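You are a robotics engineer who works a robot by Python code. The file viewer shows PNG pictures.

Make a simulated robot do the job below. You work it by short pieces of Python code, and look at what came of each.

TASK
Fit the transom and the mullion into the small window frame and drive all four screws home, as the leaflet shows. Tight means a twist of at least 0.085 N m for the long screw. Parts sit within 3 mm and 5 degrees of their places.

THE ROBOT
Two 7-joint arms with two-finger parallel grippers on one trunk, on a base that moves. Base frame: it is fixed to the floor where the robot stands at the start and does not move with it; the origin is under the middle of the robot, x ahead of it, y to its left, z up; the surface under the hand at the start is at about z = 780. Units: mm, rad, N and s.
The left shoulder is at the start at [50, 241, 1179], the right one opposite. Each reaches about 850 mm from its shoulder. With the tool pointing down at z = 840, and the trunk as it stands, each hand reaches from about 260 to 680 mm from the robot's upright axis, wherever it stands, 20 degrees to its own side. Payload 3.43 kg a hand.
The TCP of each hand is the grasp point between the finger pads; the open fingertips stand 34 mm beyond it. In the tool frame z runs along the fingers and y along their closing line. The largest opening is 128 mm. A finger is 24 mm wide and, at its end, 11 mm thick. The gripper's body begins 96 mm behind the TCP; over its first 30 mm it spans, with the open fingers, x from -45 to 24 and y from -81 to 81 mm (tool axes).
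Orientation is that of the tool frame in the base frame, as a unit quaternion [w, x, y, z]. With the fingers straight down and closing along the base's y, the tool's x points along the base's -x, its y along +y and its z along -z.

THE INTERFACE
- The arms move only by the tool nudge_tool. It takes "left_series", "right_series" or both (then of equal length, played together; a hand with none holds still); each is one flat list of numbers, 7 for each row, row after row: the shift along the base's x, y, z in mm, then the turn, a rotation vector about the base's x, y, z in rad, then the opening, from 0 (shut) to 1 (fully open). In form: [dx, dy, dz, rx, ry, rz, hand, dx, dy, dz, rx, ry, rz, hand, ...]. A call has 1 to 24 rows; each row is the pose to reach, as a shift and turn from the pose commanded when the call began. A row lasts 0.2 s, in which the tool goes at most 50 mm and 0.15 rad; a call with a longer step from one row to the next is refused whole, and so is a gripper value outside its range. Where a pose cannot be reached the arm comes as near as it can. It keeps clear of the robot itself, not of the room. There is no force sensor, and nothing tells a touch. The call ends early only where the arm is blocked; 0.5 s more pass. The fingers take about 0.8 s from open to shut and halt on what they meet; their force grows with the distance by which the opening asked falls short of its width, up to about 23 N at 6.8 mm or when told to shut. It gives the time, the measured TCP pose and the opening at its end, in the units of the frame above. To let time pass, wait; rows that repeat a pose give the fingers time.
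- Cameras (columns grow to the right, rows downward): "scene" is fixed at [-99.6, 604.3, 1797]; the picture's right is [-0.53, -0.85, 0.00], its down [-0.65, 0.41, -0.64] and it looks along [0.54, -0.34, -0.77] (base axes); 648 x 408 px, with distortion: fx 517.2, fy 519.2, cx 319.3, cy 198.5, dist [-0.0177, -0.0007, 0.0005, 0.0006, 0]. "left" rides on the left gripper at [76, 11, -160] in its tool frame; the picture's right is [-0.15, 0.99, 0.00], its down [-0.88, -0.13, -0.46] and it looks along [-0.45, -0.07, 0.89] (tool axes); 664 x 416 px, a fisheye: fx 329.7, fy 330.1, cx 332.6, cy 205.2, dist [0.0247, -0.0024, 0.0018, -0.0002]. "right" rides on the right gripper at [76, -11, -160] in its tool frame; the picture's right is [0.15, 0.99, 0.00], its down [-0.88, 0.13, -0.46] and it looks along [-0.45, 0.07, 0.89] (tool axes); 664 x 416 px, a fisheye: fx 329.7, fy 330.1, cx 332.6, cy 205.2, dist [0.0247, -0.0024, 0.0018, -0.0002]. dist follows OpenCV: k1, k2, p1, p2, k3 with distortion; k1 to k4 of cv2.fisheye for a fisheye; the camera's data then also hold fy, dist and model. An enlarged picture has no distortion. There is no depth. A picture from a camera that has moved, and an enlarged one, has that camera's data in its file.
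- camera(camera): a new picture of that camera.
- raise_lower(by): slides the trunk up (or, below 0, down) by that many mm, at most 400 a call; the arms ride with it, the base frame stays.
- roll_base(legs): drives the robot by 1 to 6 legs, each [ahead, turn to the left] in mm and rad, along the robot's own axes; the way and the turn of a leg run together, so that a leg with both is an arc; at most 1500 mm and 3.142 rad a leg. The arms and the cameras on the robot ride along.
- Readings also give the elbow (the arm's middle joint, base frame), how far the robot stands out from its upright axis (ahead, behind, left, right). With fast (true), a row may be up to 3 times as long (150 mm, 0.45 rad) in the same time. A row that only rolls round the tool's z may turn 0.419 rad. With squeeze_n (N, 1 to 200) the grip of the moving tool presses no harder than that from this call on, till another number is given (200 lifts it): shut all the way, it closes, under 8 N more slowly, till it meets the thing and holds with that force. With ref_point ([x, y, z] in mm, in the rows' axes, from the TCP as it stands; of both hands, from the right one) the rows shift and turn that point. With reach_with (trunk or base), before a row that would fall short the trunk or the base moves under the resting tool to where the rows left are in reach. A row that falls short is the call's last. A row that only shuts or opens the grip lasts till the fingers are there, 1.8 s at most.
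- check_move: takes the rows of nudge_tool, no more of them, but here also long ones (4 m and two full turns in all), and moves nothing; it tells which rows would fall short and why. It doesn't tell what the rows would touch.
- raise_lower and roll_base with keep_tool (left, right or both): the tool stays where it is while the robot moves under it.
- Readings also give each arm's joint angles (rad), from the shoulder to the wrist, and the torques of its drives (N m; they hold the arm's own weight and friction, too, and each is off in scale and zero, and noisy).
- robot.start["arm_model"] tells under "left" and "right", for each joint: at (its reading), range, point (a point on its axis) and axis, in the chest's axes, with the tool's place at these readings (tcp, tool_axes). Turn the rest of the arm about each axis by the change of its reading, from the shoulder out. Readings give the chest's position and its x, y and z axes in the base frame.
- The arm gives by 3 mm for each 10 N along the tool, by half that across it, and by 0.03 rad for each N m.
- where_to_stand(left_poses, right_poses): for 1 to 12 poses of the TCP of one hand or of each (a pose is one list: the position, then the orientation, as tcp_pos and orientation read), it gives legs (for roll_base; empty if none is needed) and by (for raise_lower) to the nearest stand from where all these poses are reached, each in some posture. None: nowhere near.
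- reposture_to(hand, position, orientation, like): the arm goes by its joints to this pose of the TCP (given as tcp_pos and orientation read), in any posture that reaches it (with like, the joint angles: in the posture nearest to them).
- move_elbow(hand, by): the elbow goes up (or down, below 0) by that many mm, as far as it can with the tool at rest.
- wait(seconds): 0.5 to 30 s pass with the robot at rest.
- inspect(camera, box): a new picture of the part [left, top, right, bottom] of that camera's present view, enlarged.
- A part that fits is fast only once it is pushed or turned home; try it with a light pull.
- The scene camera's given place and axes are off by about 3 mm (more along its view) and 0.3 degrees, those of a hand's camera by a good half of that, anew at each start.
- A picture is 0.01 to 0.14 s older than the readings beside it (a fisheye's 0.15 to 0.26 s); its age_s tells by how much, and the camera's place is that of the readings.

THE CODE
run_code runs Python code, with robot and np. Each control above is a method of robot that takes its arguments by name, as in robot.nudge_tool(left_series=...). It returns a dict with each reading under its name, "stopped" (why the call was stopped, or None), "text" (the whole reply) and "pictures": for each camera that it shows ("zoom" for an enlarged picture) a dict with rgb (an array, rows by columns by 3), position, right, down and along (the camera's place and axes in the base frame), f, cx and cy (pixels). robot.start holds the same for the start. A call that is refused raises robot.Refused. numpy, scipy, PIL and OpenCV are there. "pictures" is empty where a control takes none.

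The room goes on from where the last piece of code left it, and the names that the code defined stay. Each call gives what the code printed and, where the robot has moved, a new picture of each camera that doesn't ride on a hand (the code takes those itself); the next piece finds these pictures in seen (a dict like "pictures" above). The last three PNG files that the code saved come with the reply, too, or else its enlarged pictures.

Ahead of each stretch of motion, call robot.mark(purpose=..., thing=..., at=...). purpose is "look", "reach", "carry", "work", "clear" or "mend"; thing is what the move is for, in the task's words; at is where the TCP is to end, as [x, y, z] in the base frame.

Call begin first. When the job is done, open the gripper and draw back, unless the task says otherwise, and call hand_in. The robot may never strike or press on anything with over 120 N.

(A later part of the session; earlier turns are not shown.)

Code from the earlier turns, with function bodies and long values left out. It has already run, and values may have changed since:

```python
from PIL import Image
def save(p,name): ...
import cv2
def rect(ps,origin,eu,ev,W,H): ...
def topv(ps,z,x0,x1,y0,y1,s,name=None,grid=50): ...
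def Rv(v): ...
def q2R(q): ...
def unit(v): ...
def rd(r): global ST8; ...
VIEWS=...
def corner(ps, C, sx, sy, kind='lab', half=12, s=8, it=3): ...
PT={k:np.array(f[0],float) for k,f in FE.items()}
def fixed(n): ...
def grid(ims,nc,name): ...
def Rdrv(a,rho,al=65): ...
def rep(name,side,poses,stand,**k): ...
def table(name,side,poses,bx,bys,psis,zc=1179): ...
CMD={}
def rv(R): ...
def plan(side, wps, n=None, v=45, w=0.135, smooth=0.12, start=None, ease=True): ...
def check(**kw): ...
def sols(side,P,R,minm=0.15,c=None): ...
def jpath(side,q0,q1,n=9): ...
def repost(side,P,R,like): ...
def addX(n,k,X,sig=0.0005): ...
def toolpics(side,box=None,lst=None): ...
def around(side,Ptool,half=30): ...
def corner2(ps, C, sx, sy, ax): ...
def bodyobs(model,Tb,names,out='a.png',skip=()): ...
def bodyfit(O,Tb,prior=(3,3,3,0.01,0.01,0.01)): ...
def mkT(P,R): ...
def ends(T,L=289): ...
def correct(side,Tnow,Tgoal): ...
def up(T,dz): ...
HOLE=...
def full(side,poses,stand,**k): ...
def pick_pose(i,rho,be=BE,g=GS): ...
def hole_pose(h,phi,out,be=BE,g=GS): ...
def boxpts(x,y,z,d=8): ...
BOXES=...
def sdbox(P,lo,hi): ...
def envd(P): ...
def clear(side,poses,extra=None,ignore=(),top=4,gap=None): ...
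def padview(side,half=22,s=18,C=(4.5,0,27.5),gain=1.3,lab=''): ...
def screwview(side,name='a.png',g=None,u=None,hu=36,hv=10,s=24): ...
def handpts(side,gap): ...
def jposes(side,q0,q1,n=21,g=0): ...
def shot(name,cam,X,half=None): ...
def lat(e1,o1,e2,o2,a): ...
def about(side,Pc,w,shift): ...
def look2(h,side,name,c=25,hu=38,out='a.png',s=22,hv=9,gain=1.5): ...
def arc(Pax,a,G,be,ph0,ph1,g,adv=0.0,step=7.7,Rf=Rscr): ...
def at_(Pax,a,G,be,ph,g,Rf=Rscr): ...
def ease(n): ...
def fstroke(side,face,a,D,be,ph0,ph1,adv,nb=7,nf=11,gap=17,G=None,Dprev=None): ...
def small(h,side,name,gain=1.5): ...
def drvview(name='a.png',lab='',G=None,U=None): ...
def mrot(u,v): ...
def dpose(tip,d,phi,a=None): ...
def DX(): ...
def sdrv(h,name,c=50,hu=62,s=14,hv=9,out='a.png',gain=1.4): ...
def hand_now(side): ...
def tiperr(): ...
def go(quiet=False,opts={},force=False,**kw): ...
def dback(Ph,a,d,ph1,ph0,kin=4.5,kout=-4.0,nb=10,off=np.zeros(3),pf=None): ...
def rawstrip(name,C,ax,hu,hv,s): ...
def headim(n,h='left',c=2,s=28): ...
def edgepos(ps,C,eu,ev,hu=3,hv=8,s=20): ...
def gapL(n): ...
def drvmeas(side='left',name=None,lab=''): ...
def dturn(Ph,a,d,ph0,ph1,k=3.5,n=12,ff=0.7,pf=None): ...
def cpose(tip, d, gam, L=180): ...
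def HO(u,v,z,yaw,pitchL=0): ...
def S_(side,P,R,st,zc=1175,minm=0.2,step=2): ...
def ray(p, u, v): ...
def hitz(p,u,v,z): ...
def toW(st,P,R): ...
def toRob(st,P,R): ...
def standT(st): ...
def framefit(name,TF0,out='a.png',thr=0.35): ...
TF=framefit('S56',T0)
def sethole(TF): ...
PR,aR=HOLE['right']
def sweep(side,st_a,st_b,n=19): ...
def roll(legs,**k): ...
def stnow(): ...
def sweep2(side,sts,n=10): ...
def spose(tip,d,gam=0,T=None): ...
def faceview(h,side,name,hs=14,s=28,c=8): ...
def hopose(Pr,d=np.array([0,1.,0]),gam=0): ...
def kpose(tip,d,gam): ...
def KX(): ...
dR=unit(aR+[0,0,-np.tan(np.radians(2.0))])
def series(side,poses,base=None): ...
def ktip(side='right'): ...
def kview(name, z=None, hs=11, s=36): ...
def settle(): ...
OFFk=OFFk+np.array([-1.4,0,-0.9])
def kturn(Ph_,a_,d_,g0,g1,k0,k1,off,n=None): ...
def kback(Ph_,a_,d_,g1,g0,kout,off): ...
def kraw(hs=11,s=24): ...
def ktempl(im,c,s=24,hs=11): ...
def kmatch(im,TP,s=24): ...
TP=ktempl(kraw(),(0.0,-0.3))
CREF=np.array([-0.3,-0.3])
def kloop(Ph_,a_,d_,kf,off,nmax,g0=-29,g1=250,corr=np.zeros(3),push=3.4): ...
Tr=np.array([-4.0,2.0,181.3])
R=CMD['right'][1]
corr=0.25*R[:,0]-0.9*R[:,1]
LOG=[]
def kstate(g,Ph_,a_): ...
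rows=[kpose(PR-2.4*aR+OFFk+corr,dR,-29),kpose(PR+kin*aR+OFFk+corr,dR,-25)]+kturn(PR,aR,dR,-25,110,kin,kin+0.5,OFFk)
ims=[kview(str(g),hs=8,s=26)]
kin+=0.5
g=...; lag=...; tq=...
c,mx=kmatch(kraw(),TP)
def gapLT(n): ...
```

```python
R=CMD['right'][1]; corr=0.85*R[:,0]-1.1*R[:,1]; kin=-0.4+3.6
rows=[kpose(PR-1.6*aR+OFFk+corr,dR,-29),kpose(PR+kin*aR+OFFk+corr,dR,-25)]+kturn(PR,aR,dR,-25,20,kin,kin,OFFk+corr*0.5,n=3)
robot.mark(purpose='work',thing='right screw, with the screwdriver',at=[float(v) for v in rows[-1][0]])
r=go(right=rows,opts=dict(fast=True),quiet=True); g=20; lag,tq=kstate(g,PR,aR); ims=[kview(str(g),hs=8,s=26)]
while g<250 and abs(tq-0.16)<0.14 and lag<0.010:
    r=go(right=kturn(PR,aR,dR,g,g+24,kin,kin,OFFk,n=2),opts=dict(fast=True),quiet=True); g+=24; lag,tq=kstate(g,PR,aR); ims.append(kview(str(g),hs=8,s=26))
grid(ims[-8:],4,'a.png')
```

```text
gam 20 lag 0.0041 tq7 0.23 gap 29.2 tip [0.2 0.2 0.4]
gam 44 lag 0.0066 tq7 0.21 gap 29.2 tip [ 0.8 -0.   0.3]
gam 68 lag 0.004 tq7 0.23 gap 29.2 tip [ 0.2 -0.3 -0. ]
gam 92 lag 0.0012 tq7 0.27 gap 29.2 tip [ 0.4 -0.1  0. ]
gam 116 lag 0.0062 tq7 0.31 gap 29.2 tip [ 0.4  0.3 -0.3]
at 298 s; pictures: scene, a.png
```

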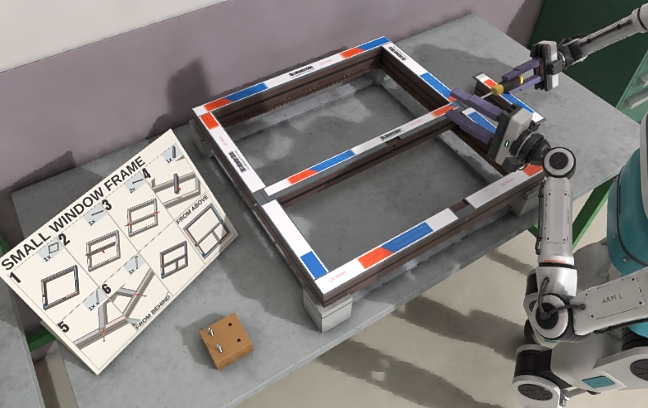

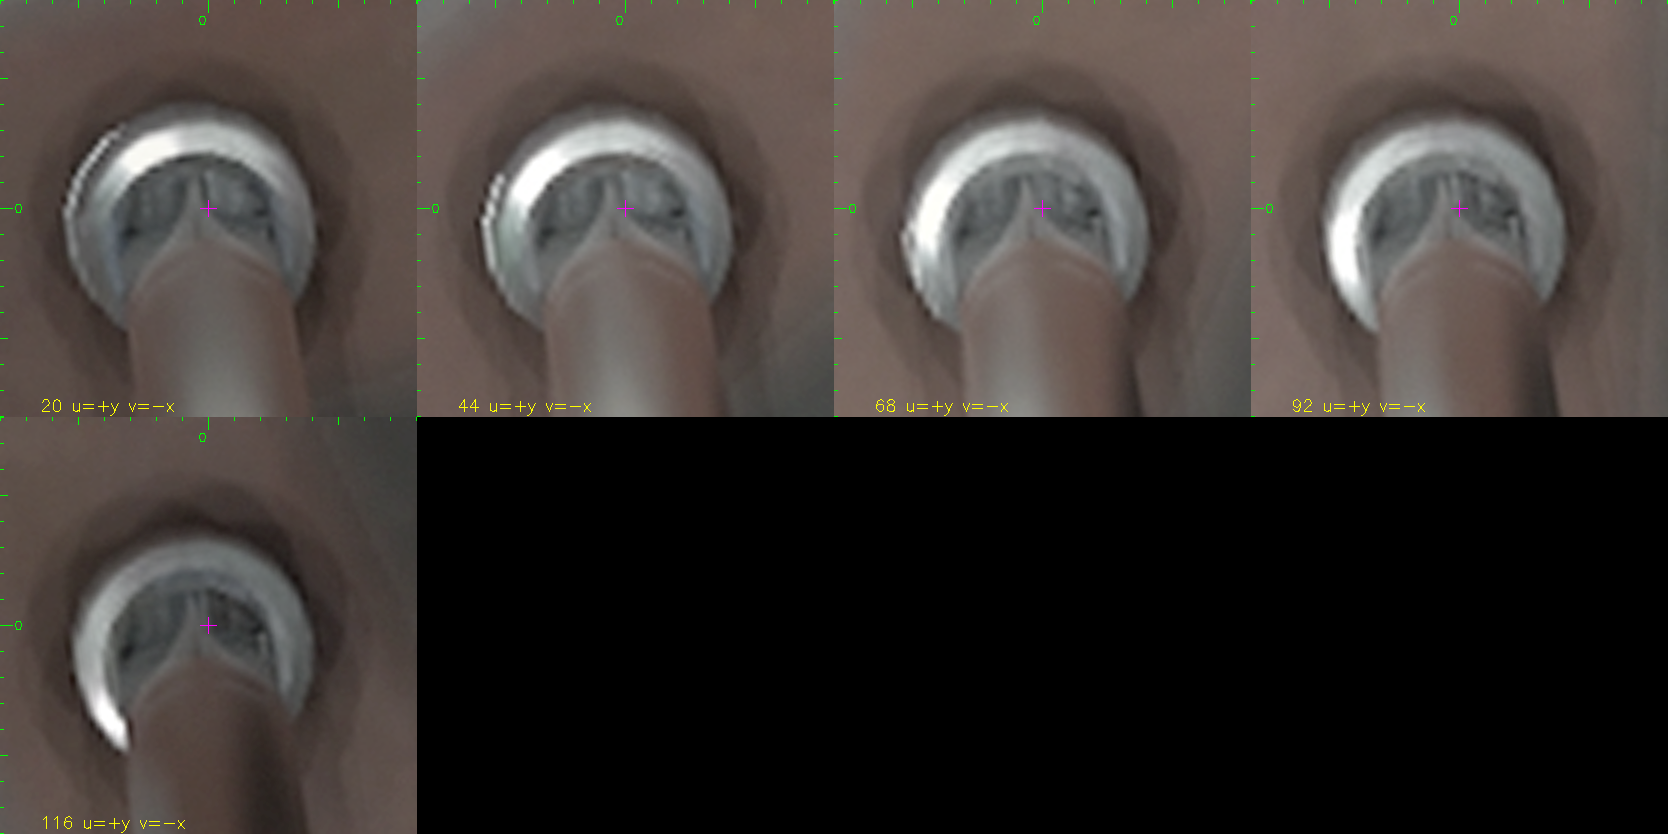

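```python
while g<175 and tq-0.16<0.24 and lag<0.012:
    r=go(right=kturn(PR,aR,dR,g,g+14,kin,kin,OFFk,n=1),opts=dict(fast=True),quiet=True); g+=14; lag,tq=kstate(g,PR,aR); ims.append(kview(str(g),hs=8,s=26))
grid(ims[-4:],4,'a.png')
```

```text
gam 130 lag 0.0059 tq7 0.36 gap 29.2 tip [-0.2  0.3 -0.3]
gam 144 lag 0.0097 tq7 0.37 gap 29.2 tip [-0.4  0.1 -1. ]
gam 158 lag 0.0119 tq7 0.44 gap 29.2 tip [-0.6 -0.2 -0.6]
at 300 s; pictures: scene, a.png
```

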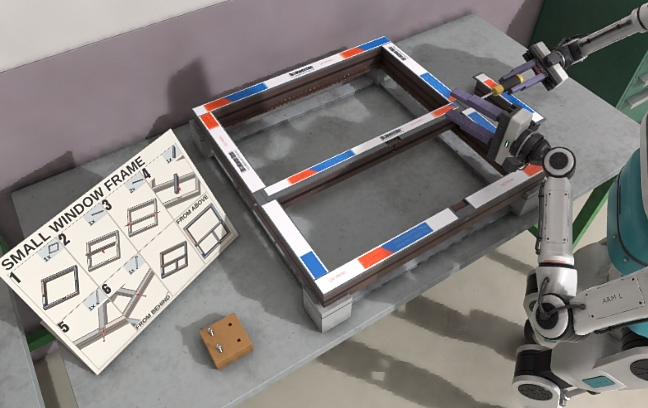

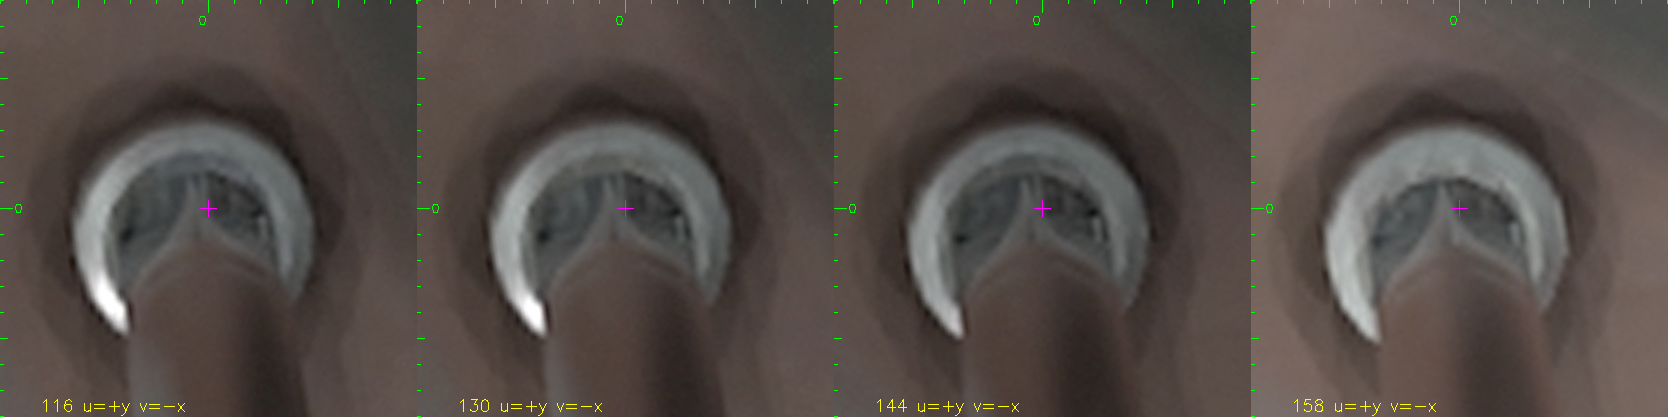

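```python
robot.mark(purpose='clear',thing='screwdriver out of the right screw',at=[float(v) for v in kpose(PR-14*aR+OFFk,dR,145)[0]])
for i in range(4):
    r=go(right=[kpose(PR+kin*aR+OFFk,dR,g-4)],quiet=True); g-=4; lag,tq=kstate(g,PR,aR); ims.append(kview(str(g),hs=8,s=26))
    if tq<0.2: break
grid(ims[-4:],4,'a.png')
```

```text
gam 154 lag -0.0013 tq7 0.15 gap 29.2 tip [-0.2 -0.8 -0.6]
at 300 s; pictures: scene, a.png
```

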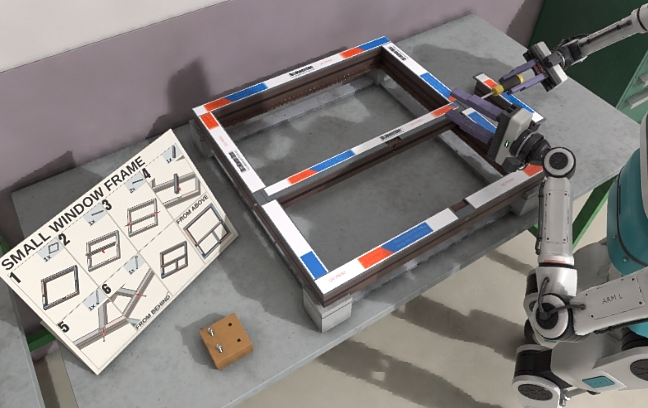

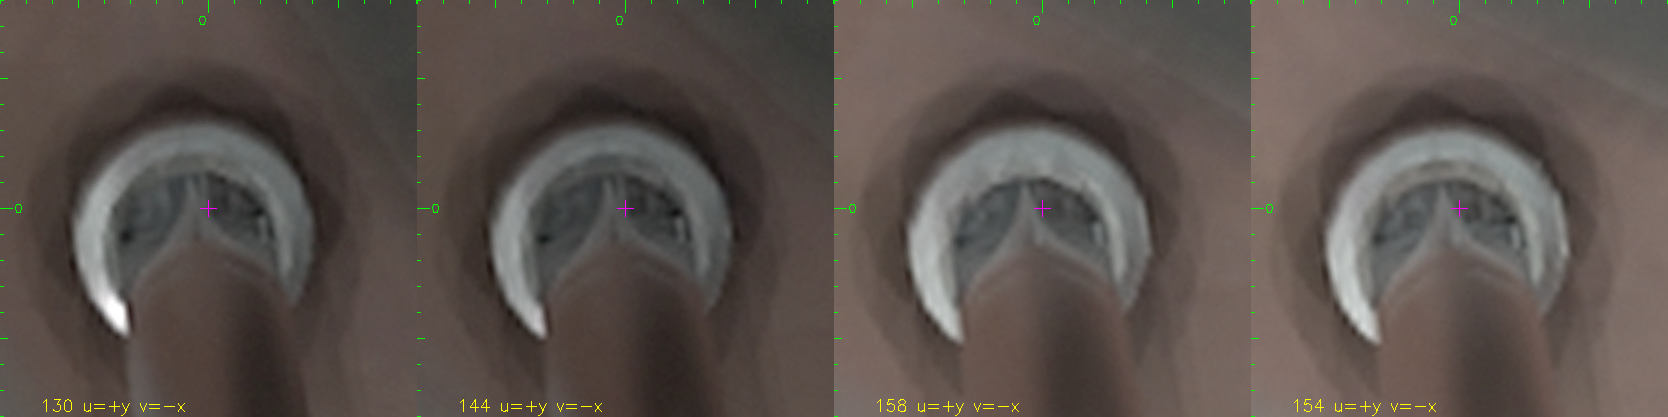

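```python
r=go(right=[kpose(PR+k*aR+OFFk,dR,gg) for k,gg in ((0.5,152),(-3,151),(-7,151),(-8,151))]); kstate(151,PR,aR)
im=kview('out',hs=8,s=40); Image.fromarray(im).save('a.png')
shot('S75','scene',[[590,320,905]]); print(gapLT('S75')); im=headim('S75h'); Image.fromarray(im).save('b.png')
```

```text
right t 301.4 pos [592.2, -471.0, 900.1] err [-0.3 -0.4  2.2] [-0.0026  0.0047  0.0004] gap 29.2 q [-0.559, 1.522, -0.363, 1.328, 0.445, 1.356, 0.154] tq [4.12, 12.28, 5.61, -0.38, 0.77, 1.04, 0.11] elbow [406.6, -740.9, 1141.3] chest [26.1, -337.2, 1168.9]
gam 151 lag -0.0038 tq7 0.11 gap 29.2 tip [-0.4 -9.2  0.5]
(309.91, 302.4, 7.51)
at 301 s; pictures: scene, a.png, b.png
```

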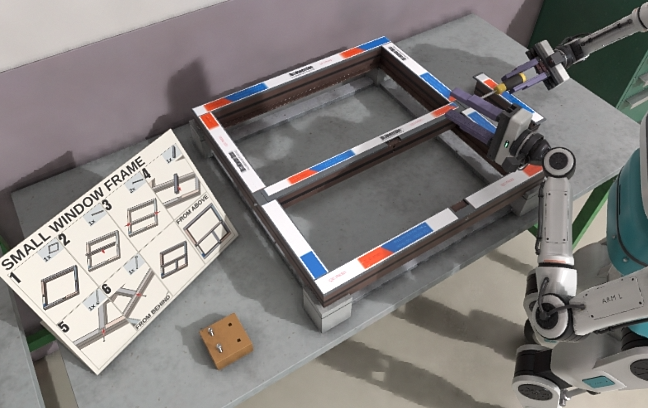

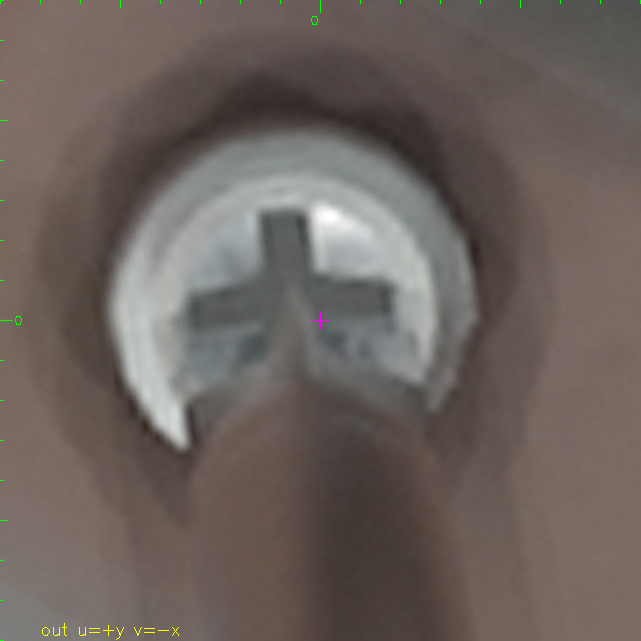

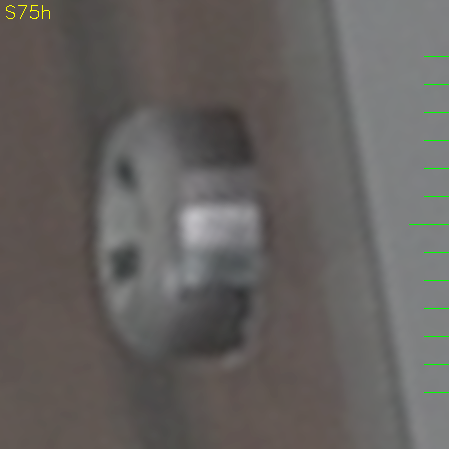

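```python
PB=np.array([609.6,-30.6,893.4]); aB=HOLE['rear'][1]; PF,aF=HOLE['front']
G3=np.array([-9,0,28.])
for be in (65,80):
  for lo,hi in [(-60,60),(-75,35),(-35,75)]:
    poses=[at_(PB-6*aB,aB,G3,be,ph,0,Rf=Rdrv)[:2] for ph in np.linspace(lo,hi,9)]
    table('L rear be%d %d..%d'%(be,lo,hi),'left',poses,35,[200,100,0,-100,-200,-300],[-15,-30,-45,-60,-75,-90],zc=1170)
```

```text
L rear be65 -60..60 left bx 35 zc 1170 psi [-15, -30, -45, -60, -75, -90]
  200    .         .         .         .         .         .     
  100    .         .         .         .      -0.01/594  0.17/563
    0    .         .         .       0.10/583  0.27/542 -0.13/535
 -100    .         .       0.11/585  0.33/536  0.05/547 -0.18/583
 -200    .      -0.02/601  0.03/571  0.08/575 -0.12/600    .     
 -300    .         .         .         .         .         .     
L rear be65 -75..35 left bx 35 zc 1170 psi [-15, -30, -45, -60, -75, -90]
  200    .         .         .         .         .         .     
  100    .         .         .         .         .      -0.04/594
    0    .         .         .         .       0.13/572  0.30/548
 -100    .         .         .       0.21/565  0.39/532  0.02/531
 -200    .         .       0.24/573  0.41/532  0.20/546 -0.05/586
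 -300    .       0.15/596  0.27/569  0.20/576 -0.00/605    .     
L rear be65 -35..75 left bx 35 zc 1170 psi [-15, -30, -45, -60, -75, -90]
  200    .         .         .         .       0.08/598  0.24/563
  100    .         .         .       0.07/585  0.33/540 -0.01/528
    0    .         .       0.07/585  0.18/533  0.11/535 -0.17/564
 -100    .       0.05/598  0.08/563  0.17/559 -0.12/577    .     
 -200    .         .      -0.00/599 -0.15/605    .         .     
 -300    .         .         .         .         .         .     
L rear be80 -60..60 left bx 35 zc 1170 psi [-15, -30, -45, -60, -75, -90]
  200    .         .         .         .         .       0.16/584
  100    .         .         .      -0.06/608  0.30/556  0.23/519
    0    .         .       0.10/598  0.28/541  0.35/496 -0.04/486
 -100    .       0.05/599  0.17/539  0.31/487  0.13/501 -0.12/543
 -200 -0.00/610  0.08/549  0.21/522  0.18/531 -0.10/563 -1.00/611
 -300  0.10/609  0.08/583  0.20/578 -0.08/596    .         .     
L rear be80 -75..35 left bx 35 zc 1170 psi [-15, -30, -45, -60, -75, -90]
  200    .         .         .         .         .         .     
  100    .         .         .         .       0.02/593  0.28/555
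    0    .         .         .       0.16/577  0.40/531  0.38/502
 -100    .         .       0.17/573  0.32/521  0.44/483  0.16/481
 -200    .       0.08/580  0.22/524  0.37/480  0.30/498  0.12/543
 -300  0.10/600  0.18/542  0.31/518  0.35/530  0.06/564    .     
L rear be80 -35..75 left bx 35 zc 1170 psi [-15, -30, -45, -60, -75, -90]
  200    .         .         .      -1.00/611  0.31/557  0.29/517
  100    .         .       0.11/600  0.17/541  0.36/492  0.02/477
    0    .       0.13/598  0.21/536  0.28/481  0.14/487 -0.13/521
 -100  0.14/607  0.23/544  0.17/512  0.26/513 -0.14/537 -0.19/579
 -200  0.23/599  0.23/567  0.09/556 -0.06/567 -0.16/599    .     
 -300    .         .         .         .         .         .
at 301 s; pictures: none, as the robot has not moved
```

```python
def Rdown(yaw):
    x=np.array([np.cos(np.radians(yaw)),np.sin(np.radians(yaw)),0]); z=np.array([0,0,-1.]); return np.array([x,np.cross(z,x),z]).T
stP=(27,-115,-60); stM=(27,-115,0)
for nm,P,R,st in [('hover',[595,-474.5,1000],Rdown(0),stP),('pick',[595,-474.5,828],Rdown(0),stP),('place',[462,-31,903],Rdown(180),stM),('over',[462,-31,990],Rdown(180),stM)]:
    print(nm,[s for s in S_('left',np.array(P,float),R,st,zc=1170,step=1,minm=0.05) if s[2] in (-60,-78,-96,-114)])
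sN=stnow(); print(sN, ST8['left_joint angles'], ST8['right_joint angles'])
PLh,RLh=toW(sN,*toRob(stP,np.array([595,-474.5,1000.]),Rdown(0))); print(PLh)
# right hand's park pose, in the robot's frame
dp=unit([np.cos(np.radians(48)),np.sin(np.radians(48)),-0.15]); Rp=cpose([0,0,0],dp,0)[1]
PRp,RRp=toW(sN,np.array([350,-290,1090.]),Rp); print(PRp,PRp+RRp@Tr)
print([(np.round(q,2).tolist(),round(m,2),round(sg)) for q,m,sg in sols('right',PRp,RRp,0.2) if round(sg) in (96,114,132)])
for st in [(-400,-115,0),(-450,-115,0),(-400,-115,10),(-480,-115,10)]:
    for br in (1,-1):
        rep('front drive br%d'%br,'right',[cpose(PF-5*aF,aF,g)[:2] for g in np.linspace(-140,140,11)],st,zc=1170,br=br,sigrange=(60,140))
    rep('front insert L','left',[cpose(PF-o*aF,aF,0,29)[:2] for o in (65,35,10)],st,zc=1170,sigrange=(-140,-60))
```

```text
hover [([1.47, 0.58, -1.09, 1.01, -1.88, 1.88, 1.41], 0.13, -114), ([1.64, 0.62, -1.46, 1.01, -1.6, 1.73, 1.43], 0.28, -96), ([1.82, 0.61, -1.84, 1.01, -1.33, 1.57, 1.42], 0.43, -78), ([1.98, 0.54, -2.21, 1.01, -1.05, 1.43, 1.36], 0.36, -60), ([1.47, 0.58, -1.09, 1.01, 1.26, -1.88, -1.74], 0.13, -114), ([1.64, 0.62, -1.46, 1.01, 1.54, -1.73, -1.71], 0.28, -96), ([1.82, 0.61, -1.84, 1.01, 1.81, -1.57, -1.72], 0.43, -78), ([1.98, 0.54, -2.21, 1.01, 2.09, -1.43, -1.78], 0.36, -60)]
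pick [([1.15, 0.55, -1.05, 0.96, -2.03, 1.59, 1.36], 0.42, -114), ([1.31, 0.59, -1.42, 0.96, -1.75, 1.45, 1.4], 0.56, -96), ([1.48, 0.59, -1.79, 0.96, -1.48, 1.3, 1.41], 0.7, -78), ([1.63, 0.53, -2.15, 0.96, -1.18, 1.16, 1.37], 0.41, -60), ([1.15, 0.55, -1.05, 0.96, 1.11, -1.59, -1.78], 0.42, -114), ([1.31, 0.59, -1.42, 0.96, 1.39, -1.45, -1.74], 0.56, -96), ([1.48, 0.59, -1.79, 0.96, 1.67, -1.3, -1.73], 0.7, -78), ([1.63, 0.53, -2.15, 0.96, 1.96, -1.16, -1.77], 0.41, -60)]
place [([1.17, 0.42, -1.18, 1.77, -1.9, 1.85, -1.91], 0.16, -114), ([1.43, 0.48, -1.49, 1.77, -1.69, 1.61, -1.86], 0.4, -96), ([1.69, 0.46, -1.82, 1.77, -1.5, 1.36, -1.85], 0.65, -78), ([1.93, 0.36, -2.12, 1.77, -1.29, 1.12, -1.9], 0.45, -60), ([1.17, 0.42, -1.18, 1.77, 1.24, -1.85, 1.23], 0.16, -114), ([1.43, 0.48, -1.49, 1.77, 1.45, -1.61, 1.29], 0.4, -96), ([1.69, 0.46, -1.82, 1.77, 1.64, -1.36, 1.29], 0.65, -78), ([1.93, 0.36, -2.12, 1.77, 1.85, -1.12, 1.25], 0.45, -60)]
over [([1.58, 0.47, -1.41, 1.76, -1.53, 1.74, -1.85], 0.27, -96), ([1.85, 0.47, -1.73, 1.76, -1.34, 1.49, -1.88], 0.51, -78), ([2.1, 0.39, -2.04, 1.76, -1.12, 1.26, -1.96], 0.52, -60), ([1.58, 0.47, -1.41, 1.76, 1.61, -1.74, 1.3], 0.27, -96), ([1.85, 0.47, -1.73, 1.76, 1.81, -1.49, 1.26], 0.51, -78), ([2.1, 0.39, -2.04, 1.76, 2.02, -1.26, 1.18], 0.52, -60)]
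(np.float64(26.1), np.float64(-337.2), np.float64(37.28702023646897)) [0.469, 0.073, -1.114, 1.995, 2.468, 0.998, 2.512] [-0.559, 1.522, -0.363, 1.328, 0.445, 1.356, 0.154]
[ 310.6513  271.8113 1000.    ]
[ 480.2481 -355.8943 1090.    ] [ 496.9242 -177.962  1059.1501]
[([1.86, 2.18, -1.92, 2.36, -0.49, 0.66, -1.31], np.float64(0.39), 96), ([2.27, 2.31, -2.11, 2.36, -0.85, 0.84, -0.97], np.float64(0.26), 114), ([1.86, 2.18, -1.92, 2.36, 2.65, -0.66, 1.83], np.float64(0.21), 96), ([2.27, 2.31, -2.11, 2.36, 2.29, -0.84, 2.17], np.float64(0.26), 114), ([-0.87, 0.84, 1.03, 2.36, -0.85, 0.84, -0.97], np.float64(0.28), 114), ([-0.54, 0.67, 0.93, 2.36, -1.08, 1.08, -0.76], np.float64(0.61), 132), ([-0.87, 0.84, 1.03, 2.36, 2.29, -0.84, 2.17], np.float64(0.28), 114), ([-0.54, 0.67, 0.93, 2.36, 2.06, -1.08, 2.38], np.float64(0.61), 132)]
front drive br1 (-400, -115, 0) margin -9.0 d 488 488 488 ((array([ 3.3 ,  3.36,  2.22,  1.42,  1.66,  0.94, -1.02]), -180), (array([ 3.3 ,  3.36,  2.22,  1.42,  1.66,  0.94, -2.42]), -180))
front drive br-1 (-400, -115, 0) margin -9.0 d 488 488 488 ((array([ 3.3 ,  3.36,  2.22,  1.42,  1.66,  0.94, -1.02]), -180), (array([ 3.3 ,  3.36,  2.22,  1.42,  1.66,  0.94, -2.42]), -180))
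front insert L (-400, -115, 0) margin 0.75 d 458 499 499 ((array([ 0.77,  0.42, -1.43,  1.58, -0.81, -1.19, -1.37]), -114), (array([ 0.96,  0.35, -1.59,  1.36, -0.69, -1.14, -1.22]), -102))
front drive br1 (-450, -115, 0) margin -9.0 d 514 514 514 ((array([ 3.4 ,  3.42,  2.33,  1.27,  1.64,  0.85, -0.98]), -180), (array([ 3.4 ,  3.42,  2.33,  1.27,  1.64,  0.85, -2.38]), -180))
front drive br-1 (-450, -115, 0) margin -9.0 d 514 514 514 ((array([ 3.4 ,  3.42,  2.33,  1.27,  1.64,  0.85, -0.98]), -180), (array([ 3.4 ,  3.42,  2.33,  1.27,  1.64,  0.85, -2.38]), -180))
front insert L (-450, -115, 0) margin 0.65 d 495 538 538 ((array([ 0.95,  0.35, -1.59,  1.38, -0.69, -1.15, -1.22]), -102), (array([ 0.99,  0.25, -1.55,  1.12, -0.71, -0.99, -1.15]), -102))
front drive br1 (-400, -115, 10) margin -9.0 d 461 461 461 ((array([ 3.25,  3.26,  2.31,  1.56,  1.67,  1.01, -1.05]), -180), (array([ 3.25,  3.26,  2.31,  1.56,  1.67,  1.01, -2.45]), -180))
front drive br-1 (-400, -115, 10) margin -9.0 d 461 461 461 ((array([ 3.25,  3.26,  2.31,  1.56,  1.67,  1.01, -1.05]), -180), (array([ 3.25,  3.26,  2.31,  1.56,  1.67,  1.01, -2.45]), -180))
front insert L (-400, -115, 10) margin 0.51 d 491 534 534 ((array([ 0.91,  0.21, -1.61,  1.41, -0.75, -1.13, -1.28]), -108), (array([ 0.95,  0.11, -1.56,  1.15, -0.76, -0.98, -1.22]), -108))
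front drive br1 (-480, -115, 10) margin -9.0 d 500 501 500 ((array([ 3.4 ,  3.34,  2.5 ,  1.35,  1.66,  0.85, -1.01]), -180), (array([ 3.4 ,  3.34,  2.5 ,  1.35,  1.66,  0.85, -2.41]), -180))
front drive br-1 (-480, -115, 10) margin -9.0 d 500 501 500 ((array([ 3.4 ,  3.34,  2.5 ,  1.35,  1.66,  0.85, -1.01]), -180), (array([ 3.4 ,  3.34,  2.5 ,  1.35,  1.66,  0.85, -2.41]), -180))
front insert L (-480, -115, 10) margin 0.23 d 554 600 600 ((array([ 0.97,  0.05, -1.54,  1.  ,  2.36,  0.9 ,  1.97]), -108), (array([ 1.05, -0.17, -1.6 ,  0.52,  2.28,  0.71,  2.23]), -102))
at 301 s; pictures: none, as the robot has not moved
```

```python
dp=unit([np.cos(np.radians(45)),np.sin(np.radians(45)),-0.15]); Rp=cpose([0,0,0],dp,0)[1]; PpR=np.array([420,-345,1085.])
PRp,RRp=toW(sN,PpR,Rp); print(PRp,PRp+RRp@Tr)
print([(np.round(q,2).tolist(),round(m,2),round(sg)) for q,m,sg in sols('right',PRp,RRp,0.2) if round(sg) in (96,114,132) and q[1]<1.57 and q[5]>0])
wA=kpose(PR-22*aR+[0,0,20],dR,135); wB=kpose(PR-10*aR+[0,0,95],dR,75)
rowsR=plan('right',[wA,wB,(PRp,RRp,0)],n=13,w=0.25,smooth=0.06)
print('max step',max(np.linalg.norm(rv(B[1]@A[1].T)) for A,B in zip(rowsR[:-1],rowsR[1:])))
clear('right',rowsR,extra=KX(),gap=30,top=4); c=check(right=rowsR)
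qh=[q for q,m,sg in sols('left',PLh,RLh,0.1) if round(sg)==-84 and q[5]>0][0]; print(np.round(qh,2))
jp=jposes('left',ST8['left_joint angles'],qh,41,g=0.5); clear('left',jp,top=4); jpath('left',ST8['left_joint angles'],qh)
rep('L rear','left',[at_(PB-6*aB,aB,G3,72,ph,0,Rf=Rdrv)[:2] for ph in np.linspace(-60,60,9)],(27,-115,-60),zc=1170)
for st in [(-400,-115,0),(-450,-115,0)]: rep('front drive','right',[cpose(PF-5*aF,aF,g)[:2] for g in np.linspace(-35,250,11)],st,zc=1170,sigrange=(60,140))
```

```text
[ 569.2603 -357.2463 1085.    ] [ 595.2258 -180.4306 1054.1501]
[([-0.67, 1.01, 0.86, 2.09, -0.84, 0.83, -1.02], np.float64(0.48), 114), ([-0.36, 0.82, 0.77, 2.09, -1.1, 1.06, -0.83], np.float64(0.8), 132)]
max step 0.21950133262710825
[((15.2, 0), ('shaft', 'railR')), ((43.3, 0), ('finger', 'mullion0')), ((47.8, 0), ('cam', 'table')), ((55.2, 0), ('shaft', 'transom'))]
every row is in reach
[ 1.76  0.62 -1.72  1.   -1.42  1.63  1.43]
[((22.4, 36), ('finger', 'railF')), ((39.9, 12), ('wrist', 'railF')), ((52.9, 1), ('body', 'railF')), ((53.6, 27), ('cam', 'railF'))]
[ 480. -135. 1030.] [0.98 0.21 0.  ] wrist [ 249. -185. 1029.] elbow [ 35. -21. 896.]
[ 475.  -66. 1103.] [0.83 0.4  0.38] wrist [ 279. -160. 1012.] elbow [ 54.  19. 923.]
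[ 440.  -56. 1188.] [0.56 0.27 0.78] wrist [ 308. -121. 1003.] elbow [ 69.  56. 958.]
[ 391. -100. 1232.] [ 0.24 -0.13  0.96] wrist [ 335.  -68. 1005.] elbow [ 79.  89. 997.]
[ 355. -154. 1204.] [-0.01 -0.63  0.78] wrist [ 356.   -5. 1021.] elbow [  82.  117. 1041.]
[ 345. -161. 1117.] [-0.09 -0.96  0.27] wrist [ 368.   66. 1054.] elbow [  78.  139. 1086.]
[ 356.  -82. 1019.] [-0.05 -0.93 -0.35] wrist [ 366.  139. 1103.] elbow [  67.  156. 1132.]
[356.  78. 969.] [ 0.03 -0.55 -0.83] wrist [ 348.  209. 1165.] elbow [  50.  167. 1176.]
[ 311.  272. 1000.] [ 0. -0. -1.] wrist [ 311.  272. 1236.] elbow [  27.  172. 1217.]
L rear (27, -115, -60) margin 0.35 d 514 520 520 ((array([1.56, 0.05, 2.08, 1.27, 0.34, 1.44, 0.31]), 66), (array([ 2.6 ,  1.22,  1.93,  1.24,  0.81,  1.66, -1.07]), 12))
front drive (-400, -115, 0) margin 0.19 d 488 488 488 ((array([ 0.73, -0.03, -1.59,  1.42, -0.84, -1.51, -2.08]), 126), (array([ 0.6 , -0.04, -1.44,  1.42, -0.99, -1.4 ,  2.81]), 138))
front drive (-450, -115, 0) margin 0.16 d 514 514 514 ((array([ 0.82, -0.06, -1.59,  1.27, -0.76, -1.41, -2.  ]), 120), (array([ 0.64, -0.08, -1.34,  1.27, -0.99, -1.26,  2.85]), 138))
at 301 s; pictures: scene
```

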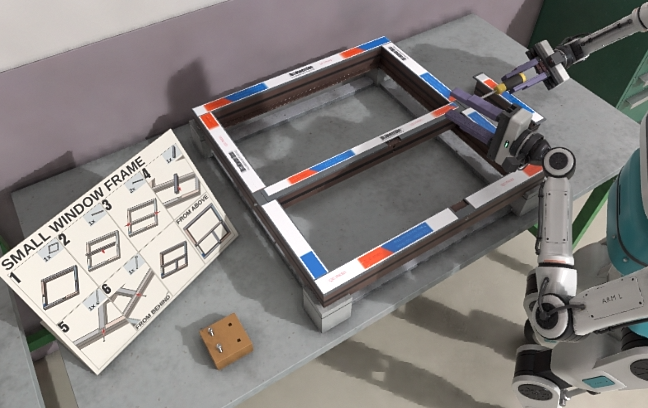

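```python
robot.mark(purpose='clear',thing='screwdriver away from the right screw',at=[float(v) for v in PRp])
r=go(right=rowsR,opts=dict(fast=True))
PLh,RLh=toW(sN,*toRob(stP,np.array([595,-474.5,1030.]),Rdown(0)))
qh=[q for q,m,sg in sols('left',PLh,RLh,0.1) if round(sg)==-78 and q[5]>0][0]; print(np.round(qh,2))
jp=jposes('left',ST8['left_joint angles'],qh,41,g=0.5); clear('left',jp,top=3)
robot.mark(purpose='reach',thing='mullion',at=[float(v) for v in PLh])
try: r=repost('left',PLh,RLh,qh)
except robot.Refused as e: print('refused',e)
```

```text
right t 304.4 pos [568.8, -358.3, 1087.3] err [-0.5 -1.1  2.3] [ 0.0045  0.0014 -0.004 ] gap 29.2 q [0.11, 2.183, -0.827, 2.091, 0.96, 0.92, -2.543] tq [5.19, 10.02, 5.36, -1.69, 0.59, 1.12, 0.15] elbow [367.3, -709.6, 1335.6] chest [27.1, -337.5, 1171.9]
[ 1.87  0.59 -1.85  0.98 -1.31  1.62  1.4 ]
[((42.2, 12), ('wrist', 'railF')), ((45.7, 36), ('finger', 'railF')), ((54.6, 1), ('body', 'railF'))]
t: 309.9 None pos [310.5, 271.8, 1030.4] err [-0.2 -0.   0.4] [-0.0028 -0.0002 -0.0012] q [1.873, 0.588, -1.848, 0.962, -1.302, 1.628, 1.391] elbow [31.0, 166.6, 1244.0] chest [24.7, -337.7, 1169.1]
at 310 s; pictures: scene
```

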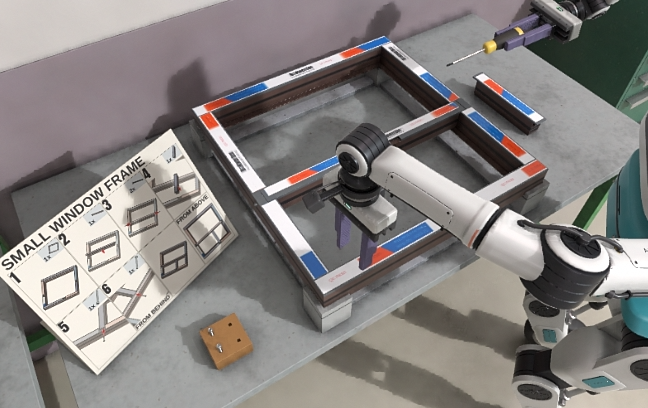

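```python
pss=shot('S76','scene',[[500,-475,835],[600,-475,835],[705,-475,835],[320,-31,910],[585,-31,910]],half=40)
im1=topv(pss,835.3,465,740,-505,-445,6,grid=10); im2=topv(pss,909.9,295,365,-66,4,10,grid=10); im3=topv(pss,909.9,555,625,-66,4,10,grid=10)
Image.fromarray(np.ascontiguousarray(np.rot90(im1,-1))).save('a.png'); grid([im2,im3],2,'b.png')
sA=stnow(); sB=(sA[0],sA[1],-90); sC=(sA[0],-115,-90); sD=(sA[0],-115,-60)
clear('right',sweep2('right',[sA,sB,sC,sD]),extra=KX(),gap=30); clear('left',sweep2('left',[sA,sB,sC,sD]))
robot.mark(purpose='reach',thing='mullion',at=[595.,-474.5,1030.])
r=roll([[0,float(np.radians(-90-sA[2]))],[float(sA[1]+115),0],[0,float(np.radians(30))]])
```

```text
[((141.8, 0), ('shaft', 'transom')), ((148.4, 0), ('collar', 'railR')), ((149.1, 1), ('shaft', 'railR')), ((155.1, 0), ('collar', 'transom'))]
[((86.0, 0), ('finger', 'railF')), ((86.0, 2), ('finger', 'transom')), ((86.0, 4), ('finger', 'railR')), ((86.7, 0), ('finger', 'railL'))]
t 318.5 stopped None base [18.2, -116.4, -1.01] chest [20.7, -115.1, 1168.8]
left [600.0, -455.9, 1030.6] [0.0, 1.0, 0.016, -0.001] gap 50.0 q [1.873, 0.588, -1.847, 0.965, -1.302, 1.628, 1.395] tq [12.77, -1.22, 5.68, -1.46, -0.16, 0.05, -0.11] elbow [519.2, -166.9, 1243.3]
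right [-51.6, -653.4, 1087.7] [0.076, 0.752, -0.087, 0.649] gap 29.1 q [0.12, 2.192, -0.831, 2.093, 0.956, 0.92, -2.538] tq [5.08, 10.51, 5.91, -1.42, 0.54, 1.06, 0.15] elbow [-384.9, -415.3, 1338.3]
[]
at 318 s; pictures: scene, a.png, b.png
```

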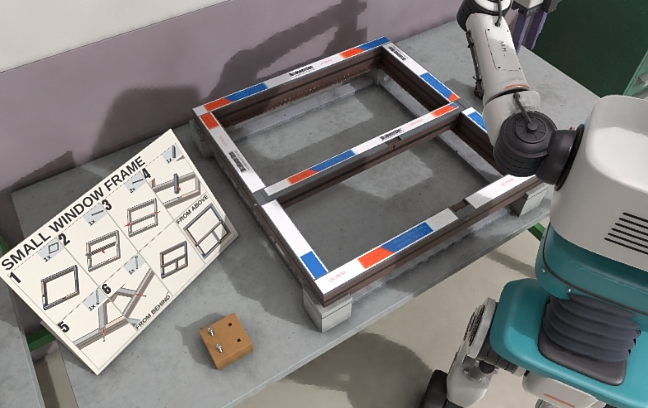

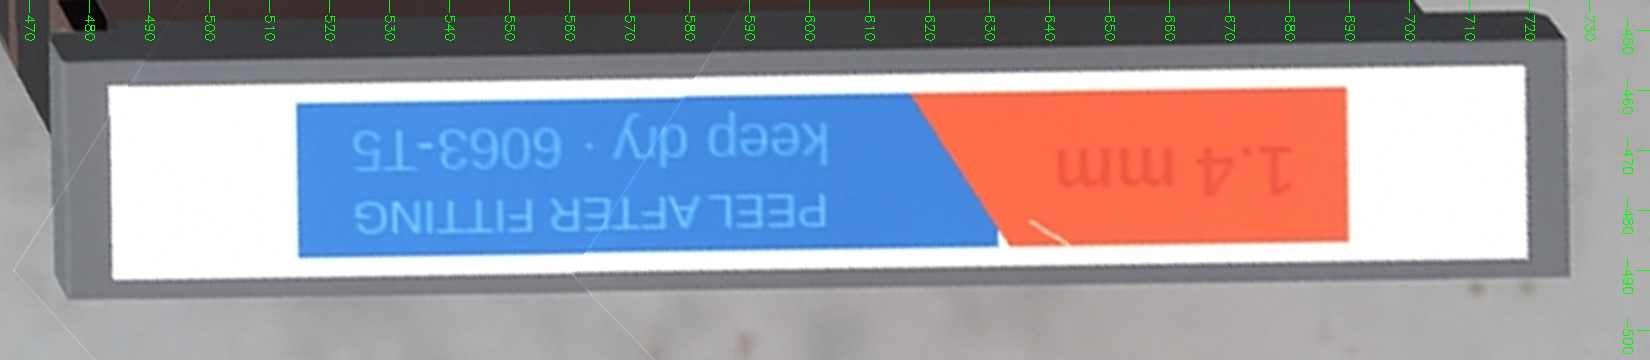

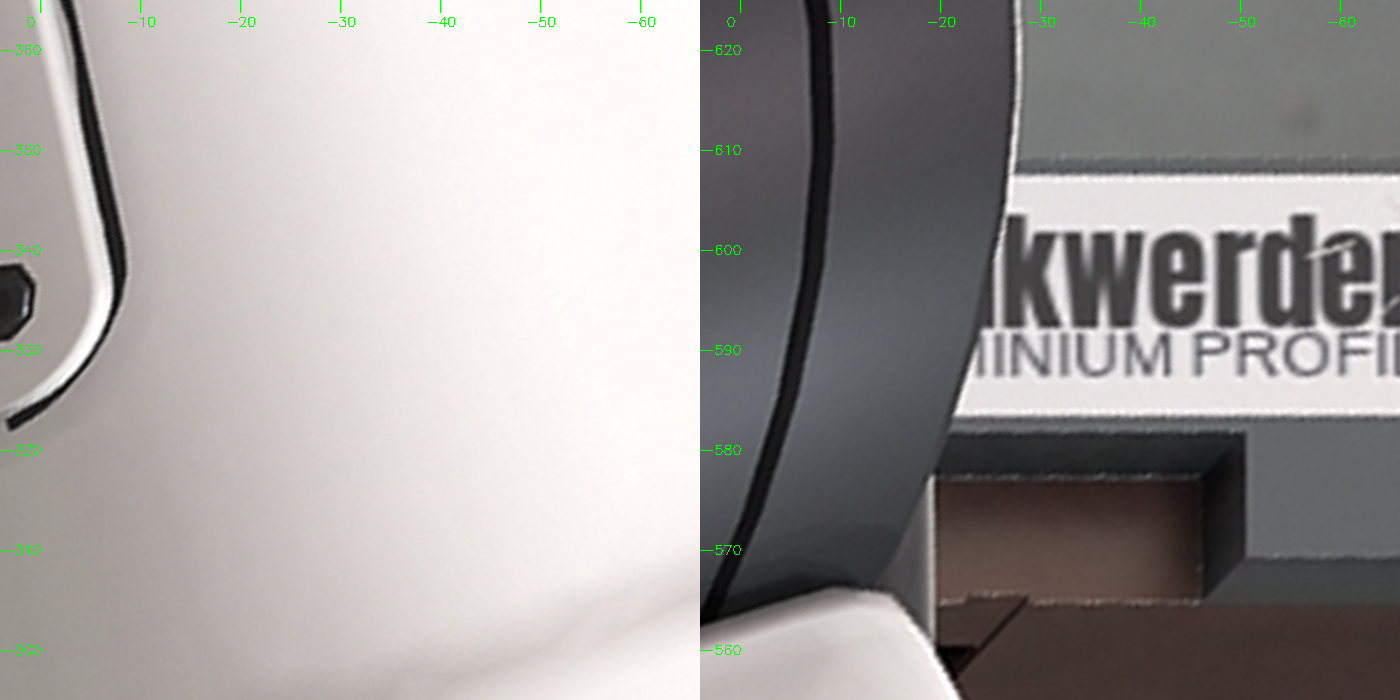

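```python
pss=shot('S77','scene',[[320,-31,910],[585,-31,910]],half=30)
im2=topv(pss,909.9,295,365,-66,4,12,grid=10); im3=topv(pss,909.9,555,625,-66,4,12,grid=10); grid([im2,im3],2,'a.png')
MF={'W1':([483.2,-459.2],1,-1,'tape'),'W2':([483.8,-491.5],1,1,'tape'),'B1':([514.5,-462.2],1,-1,'lab'),'B2':([514.8,-487.8],1,1,'lab'),'R1':([689.5,-459.5],-1,-1,'lab'),'R2':([690,-485.2],-1,1,'lab'),'W3':([719.3,-455.8],-1,-1,'tape'),'W4':([719.8,-488.2],-1,1,'tape')}
for n in ('S0','S56','S76'):
    if n not in VIEWS: continue
    ps=fixed(n); print(n,{k:np.round(corner(ps,np.r_[X,835.3],sx,sy,kind)[0][:2],2).tolist() for k,(X,sx,sy,kind) in MF.items()})
print(PT['mB1'],PT['mB2'])
```

```text
S0 {'W1': [483.55, -459.3], 'W2': [483.76, -491.6], 'B1': [514.57, -461.86], 'B2': [514.81, -487.67], 'R1': [688.09, -464.31], 'R2': [688.26, -485.82], 'W3': [715.44, -454.66], 'W4': [714.51, -488.68]}
S56 {'W1': [483.34, -458.88], 'W2': [483.6, -491.24], 'B1': [514.65, -461.76], 'B2': [514.83, -487.51], 'R1': [689.53, -459.31], 'R2': [694.94, -482.49], 'W3': [719.3, -455.6], 'W4': [718.13, -487.99]}
S76 {'W1': [483.24, -459.09], 'W2': [483.51, -491.39], 'B1': [514.55, -462.04], 'B2': [514.73, -487.83], 'R1': [689.64, -459.51], 'R2': [689.83, -485.32], 'W3': [719.35, -455.86], 'W4': [719.63, -488.14]}
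[ 514.523  -461.7566  835.3477] [ 514.6892 -487.6602  835.3505]
at 318 s; pictures: a.png
```

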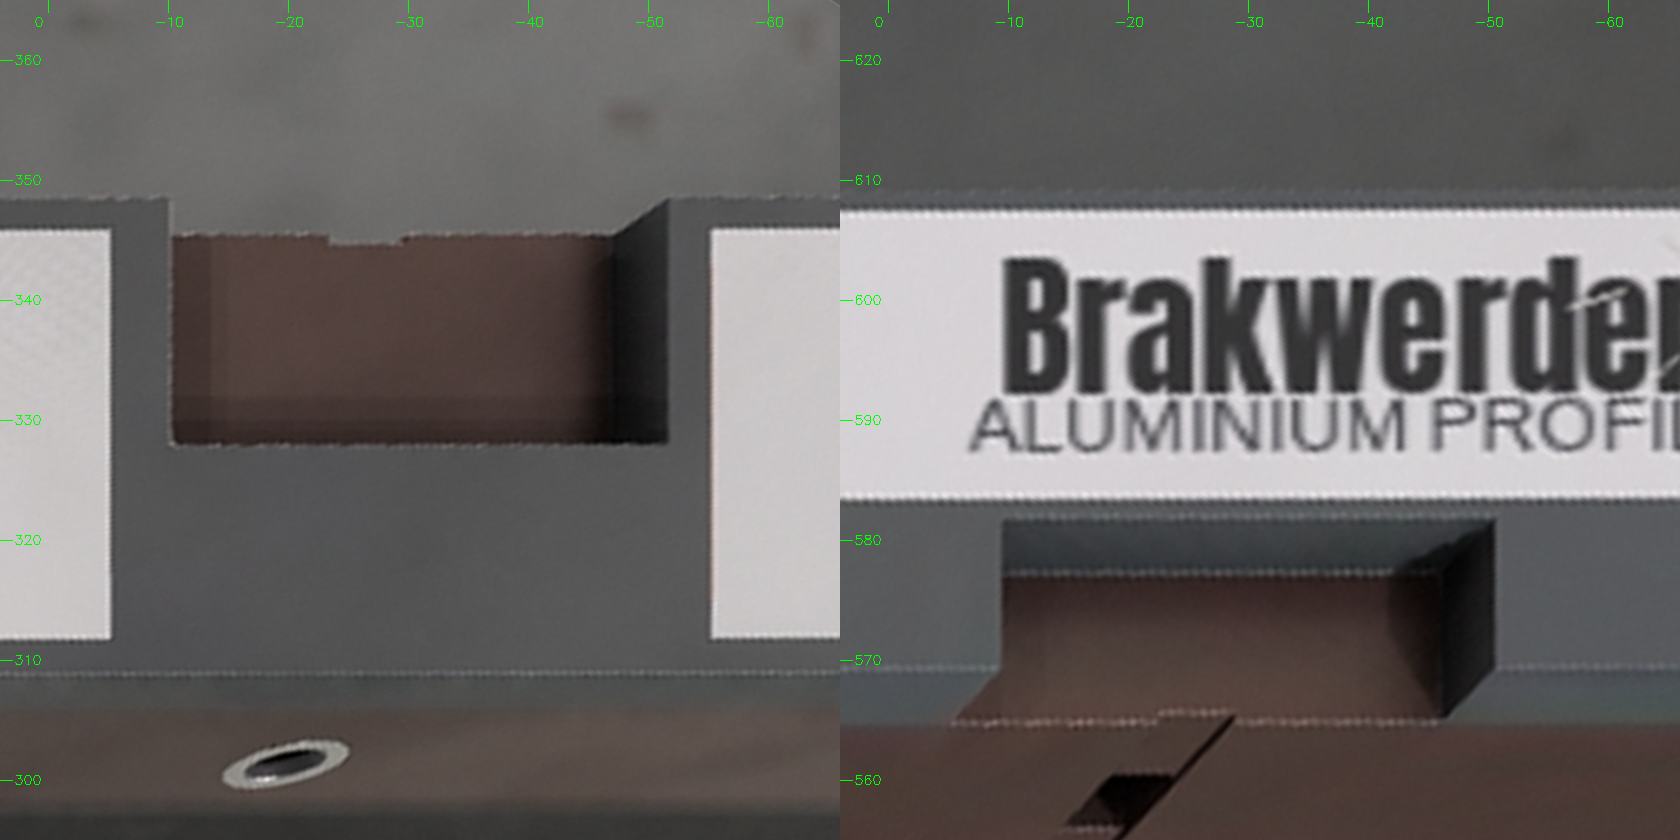

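```python
ps=fixed('S76'); Cm={k:corner(ps,np.r_[X,835.35],sx,sy,kind)[0] for k,(X,sx,sy,kind) in MF.items()}
c0=np.mean([Cm[k] for k in ('W1','W2','W3','W4')],0); yw=np.arctan2(*((Cm['W3']+Cm['W4']-Cm['W1']-Cm['W2'])[1::-1])); TM0=mkT(c0,Rv([0,0,yw])); print(c0,yw)
MM={k:(TM0[:3,:3].T@(Cm[k]-c0),MF[k][1],MF[k][2],MF[k][3]) for k in MF}
TMgoal=mkT([455.1,-30.75,909.9],Rv([0,0,np.pi+0.0035]))
Rm=Rdown(np.degrees(yw)); Pm=c0+[0,0,-7]; o=64/128
rows=plan('left',[(Pm+[0,0,70],Rm,o),(Pm,Rm,o)],n=7,smooth=0.08)
clear('left',rows,top=3)
robot.mark(purpose='reach',thing='mullion',at=[float(v) for v in Pm])
r=go(left=rows); H=hand_now('left'); print(H[:3,3]-Pm,rv(H[:3,:3]@Rm.T))
e=H[:3,3]-Pm
if abs(e[1])>1.0: r=go(left=[(Pm-[0,e[1],0],Rm,o)])
r=go(left=[(CMD['left'][0],Rm,0)])
```

```text
[ 601.3937 -473.5645  835.35  ] 0.013743121427861965
[((10.3, 6), ('finger', 'mullion0')), ((14.4, 6), ('finger', 'table')), ((89.4, 6), ('body', 'mullion0'))]
left t 321.0 pos [601.8, -471.6, 829.4] err [0.4 2.  1. ] [-0.002   0.006  -0.0017] gap 63.6 q [1.506, 0.504, -1.871, 0.827, -1.379, 1.288, 1.328] tq [13.79, 0.41, 5.34, -0.78, -0.06, -0.07, -0.14] elbow [512.7, -197.9, 1142.8] chest [21.0, -115.0, 1168.8]
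[0.6532 1.5083 0.5952] [-0.0023  0.0049 -0.0027]
left t 321.5 pos [600.8, -475.3, 829.4] err [-0.6 -0.2  1. ] [-0.002   0.006  -0.0017] gap 63.6 q [1.504, 0.496, -1.869, 0.82, -1.377, 1.29, 1.326] tq [13.25, 0.1, 5.27, -0.98, -0.1, -0.04, -0.1] elbow [510.8, -198.7, 1144.1] chest [20.9, -115.0, 1168.8]
left t 322.8 pos [600.9, -475.3, 829.2] err [-0.5 -0.2  0.9] [-0.      0.006  -0.0017] gap 40.1 q [1.504, 0.494, -1.869, 0.817, -1.377, 1.292, 1.326] tq [13.45, 0.27, 5.29, -0.66, 0.01, -0.04, -0.15] elbow [510.5, -196.9, 1144.3] chest [21.0, -115.0, 1168.8]
at 323 s; pictures: scene
```

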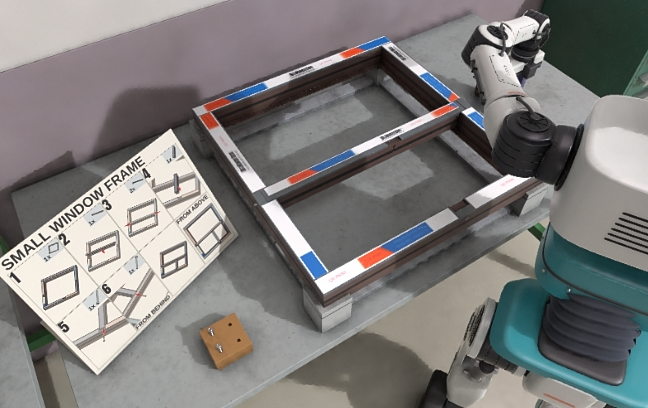

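```python
H=hand_now('left'); GM=np.linalg.inv(H)@TM0; print(GM)
BOXES.pop('mullion0')
def MX(): return {'mullion':((boxpts((-125,125),(-20,20),(-55,0))@GM[:3,:3].T+GM[:3,3]),0)}
sA=stnow(); stM=(sA[0],sA[1],0)
Hg=TMgoal@np.linalg.inv(GM); Pov=Hg[:3,3]+[0,0,100]
Pe,Re=toW(sA,*toRob(stM,Pov,Hg[:3,:3])); print(Pe)
P0,R0_,_=CMD['left']; dR_=rv(Re@R0_.T); print(dR_)
rows=plan('left',[(P0+[0,0,40],R0_,0),(P0+[-35,0,165],Rv(dR_*0.12)@R0_,0),(Pe,Re,0)],n=19,smooth=0.06,w=0.145)
print(max(np.linalg.norm(rv(B[1]@A[1].T)) for A,B in zip(rows[:-1],rows[1:])))
clear('left',rows[1:],extra=MX(),gap=40,ignore=('table',))
robot.mark(purpose='carry',thing='mullion',at=[float(v) for v in Pov])
r=go(left=rows,opts=dict(fast=True))
clear('left',sweep2('left',[sA,stM]),extra=MX(),gap=40); clear('right',sweep2('right',[sA,stM]),extra=KX(),gap=30)
ps=toolpics('left',lst=[around('left',[0,0,-7],90)]); save(ps[0],'a.png')
```

```text
[[ 1.     -0.0025 -0.0064  0.5163]
 [-0.0025 -1.      0.0005 -0.9005]
 [-0.0064 -0.0004 -1.     -7.0327]
 [ 0.      0.      0.      1.    ]]
[ 323.436  -438.594  1002.8711]
[-0.007   0.0032  2.1162]
0.13385931957412855
[((56.8, 14), ('mullion', 'railR')), ((57.0, 14), ('mullion', 'railF')), ((86.0, 14), ('mullion', 'postFR')), ((119.5, 7), ('mullion', 'transom'))]
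NOT RUN: left hand would fall short: row 13, 14, 15, 16, 17, 18, 19 (row 13: joint 3, 7 at its end (1 is at the shoulder); short by 7.0 mm and 0.052 rad; another posture of the arm reaches the last pose; with reach_with the robot looks for a place from which the rows are in reach)
Traceback (most recent call last):
  File "code181", line 12, in <module>
    r=go(left=rows,opts=dict(fast=True))
  File "code83", line 8, in go
    if 'every row is in reach' not in c['text']: print('NOT RUN:',c['text']); raise SystemExit
                                                                              ^^^^^^^^^^^^^^^^
SystemExit
at 323 s; pictures: scene
```

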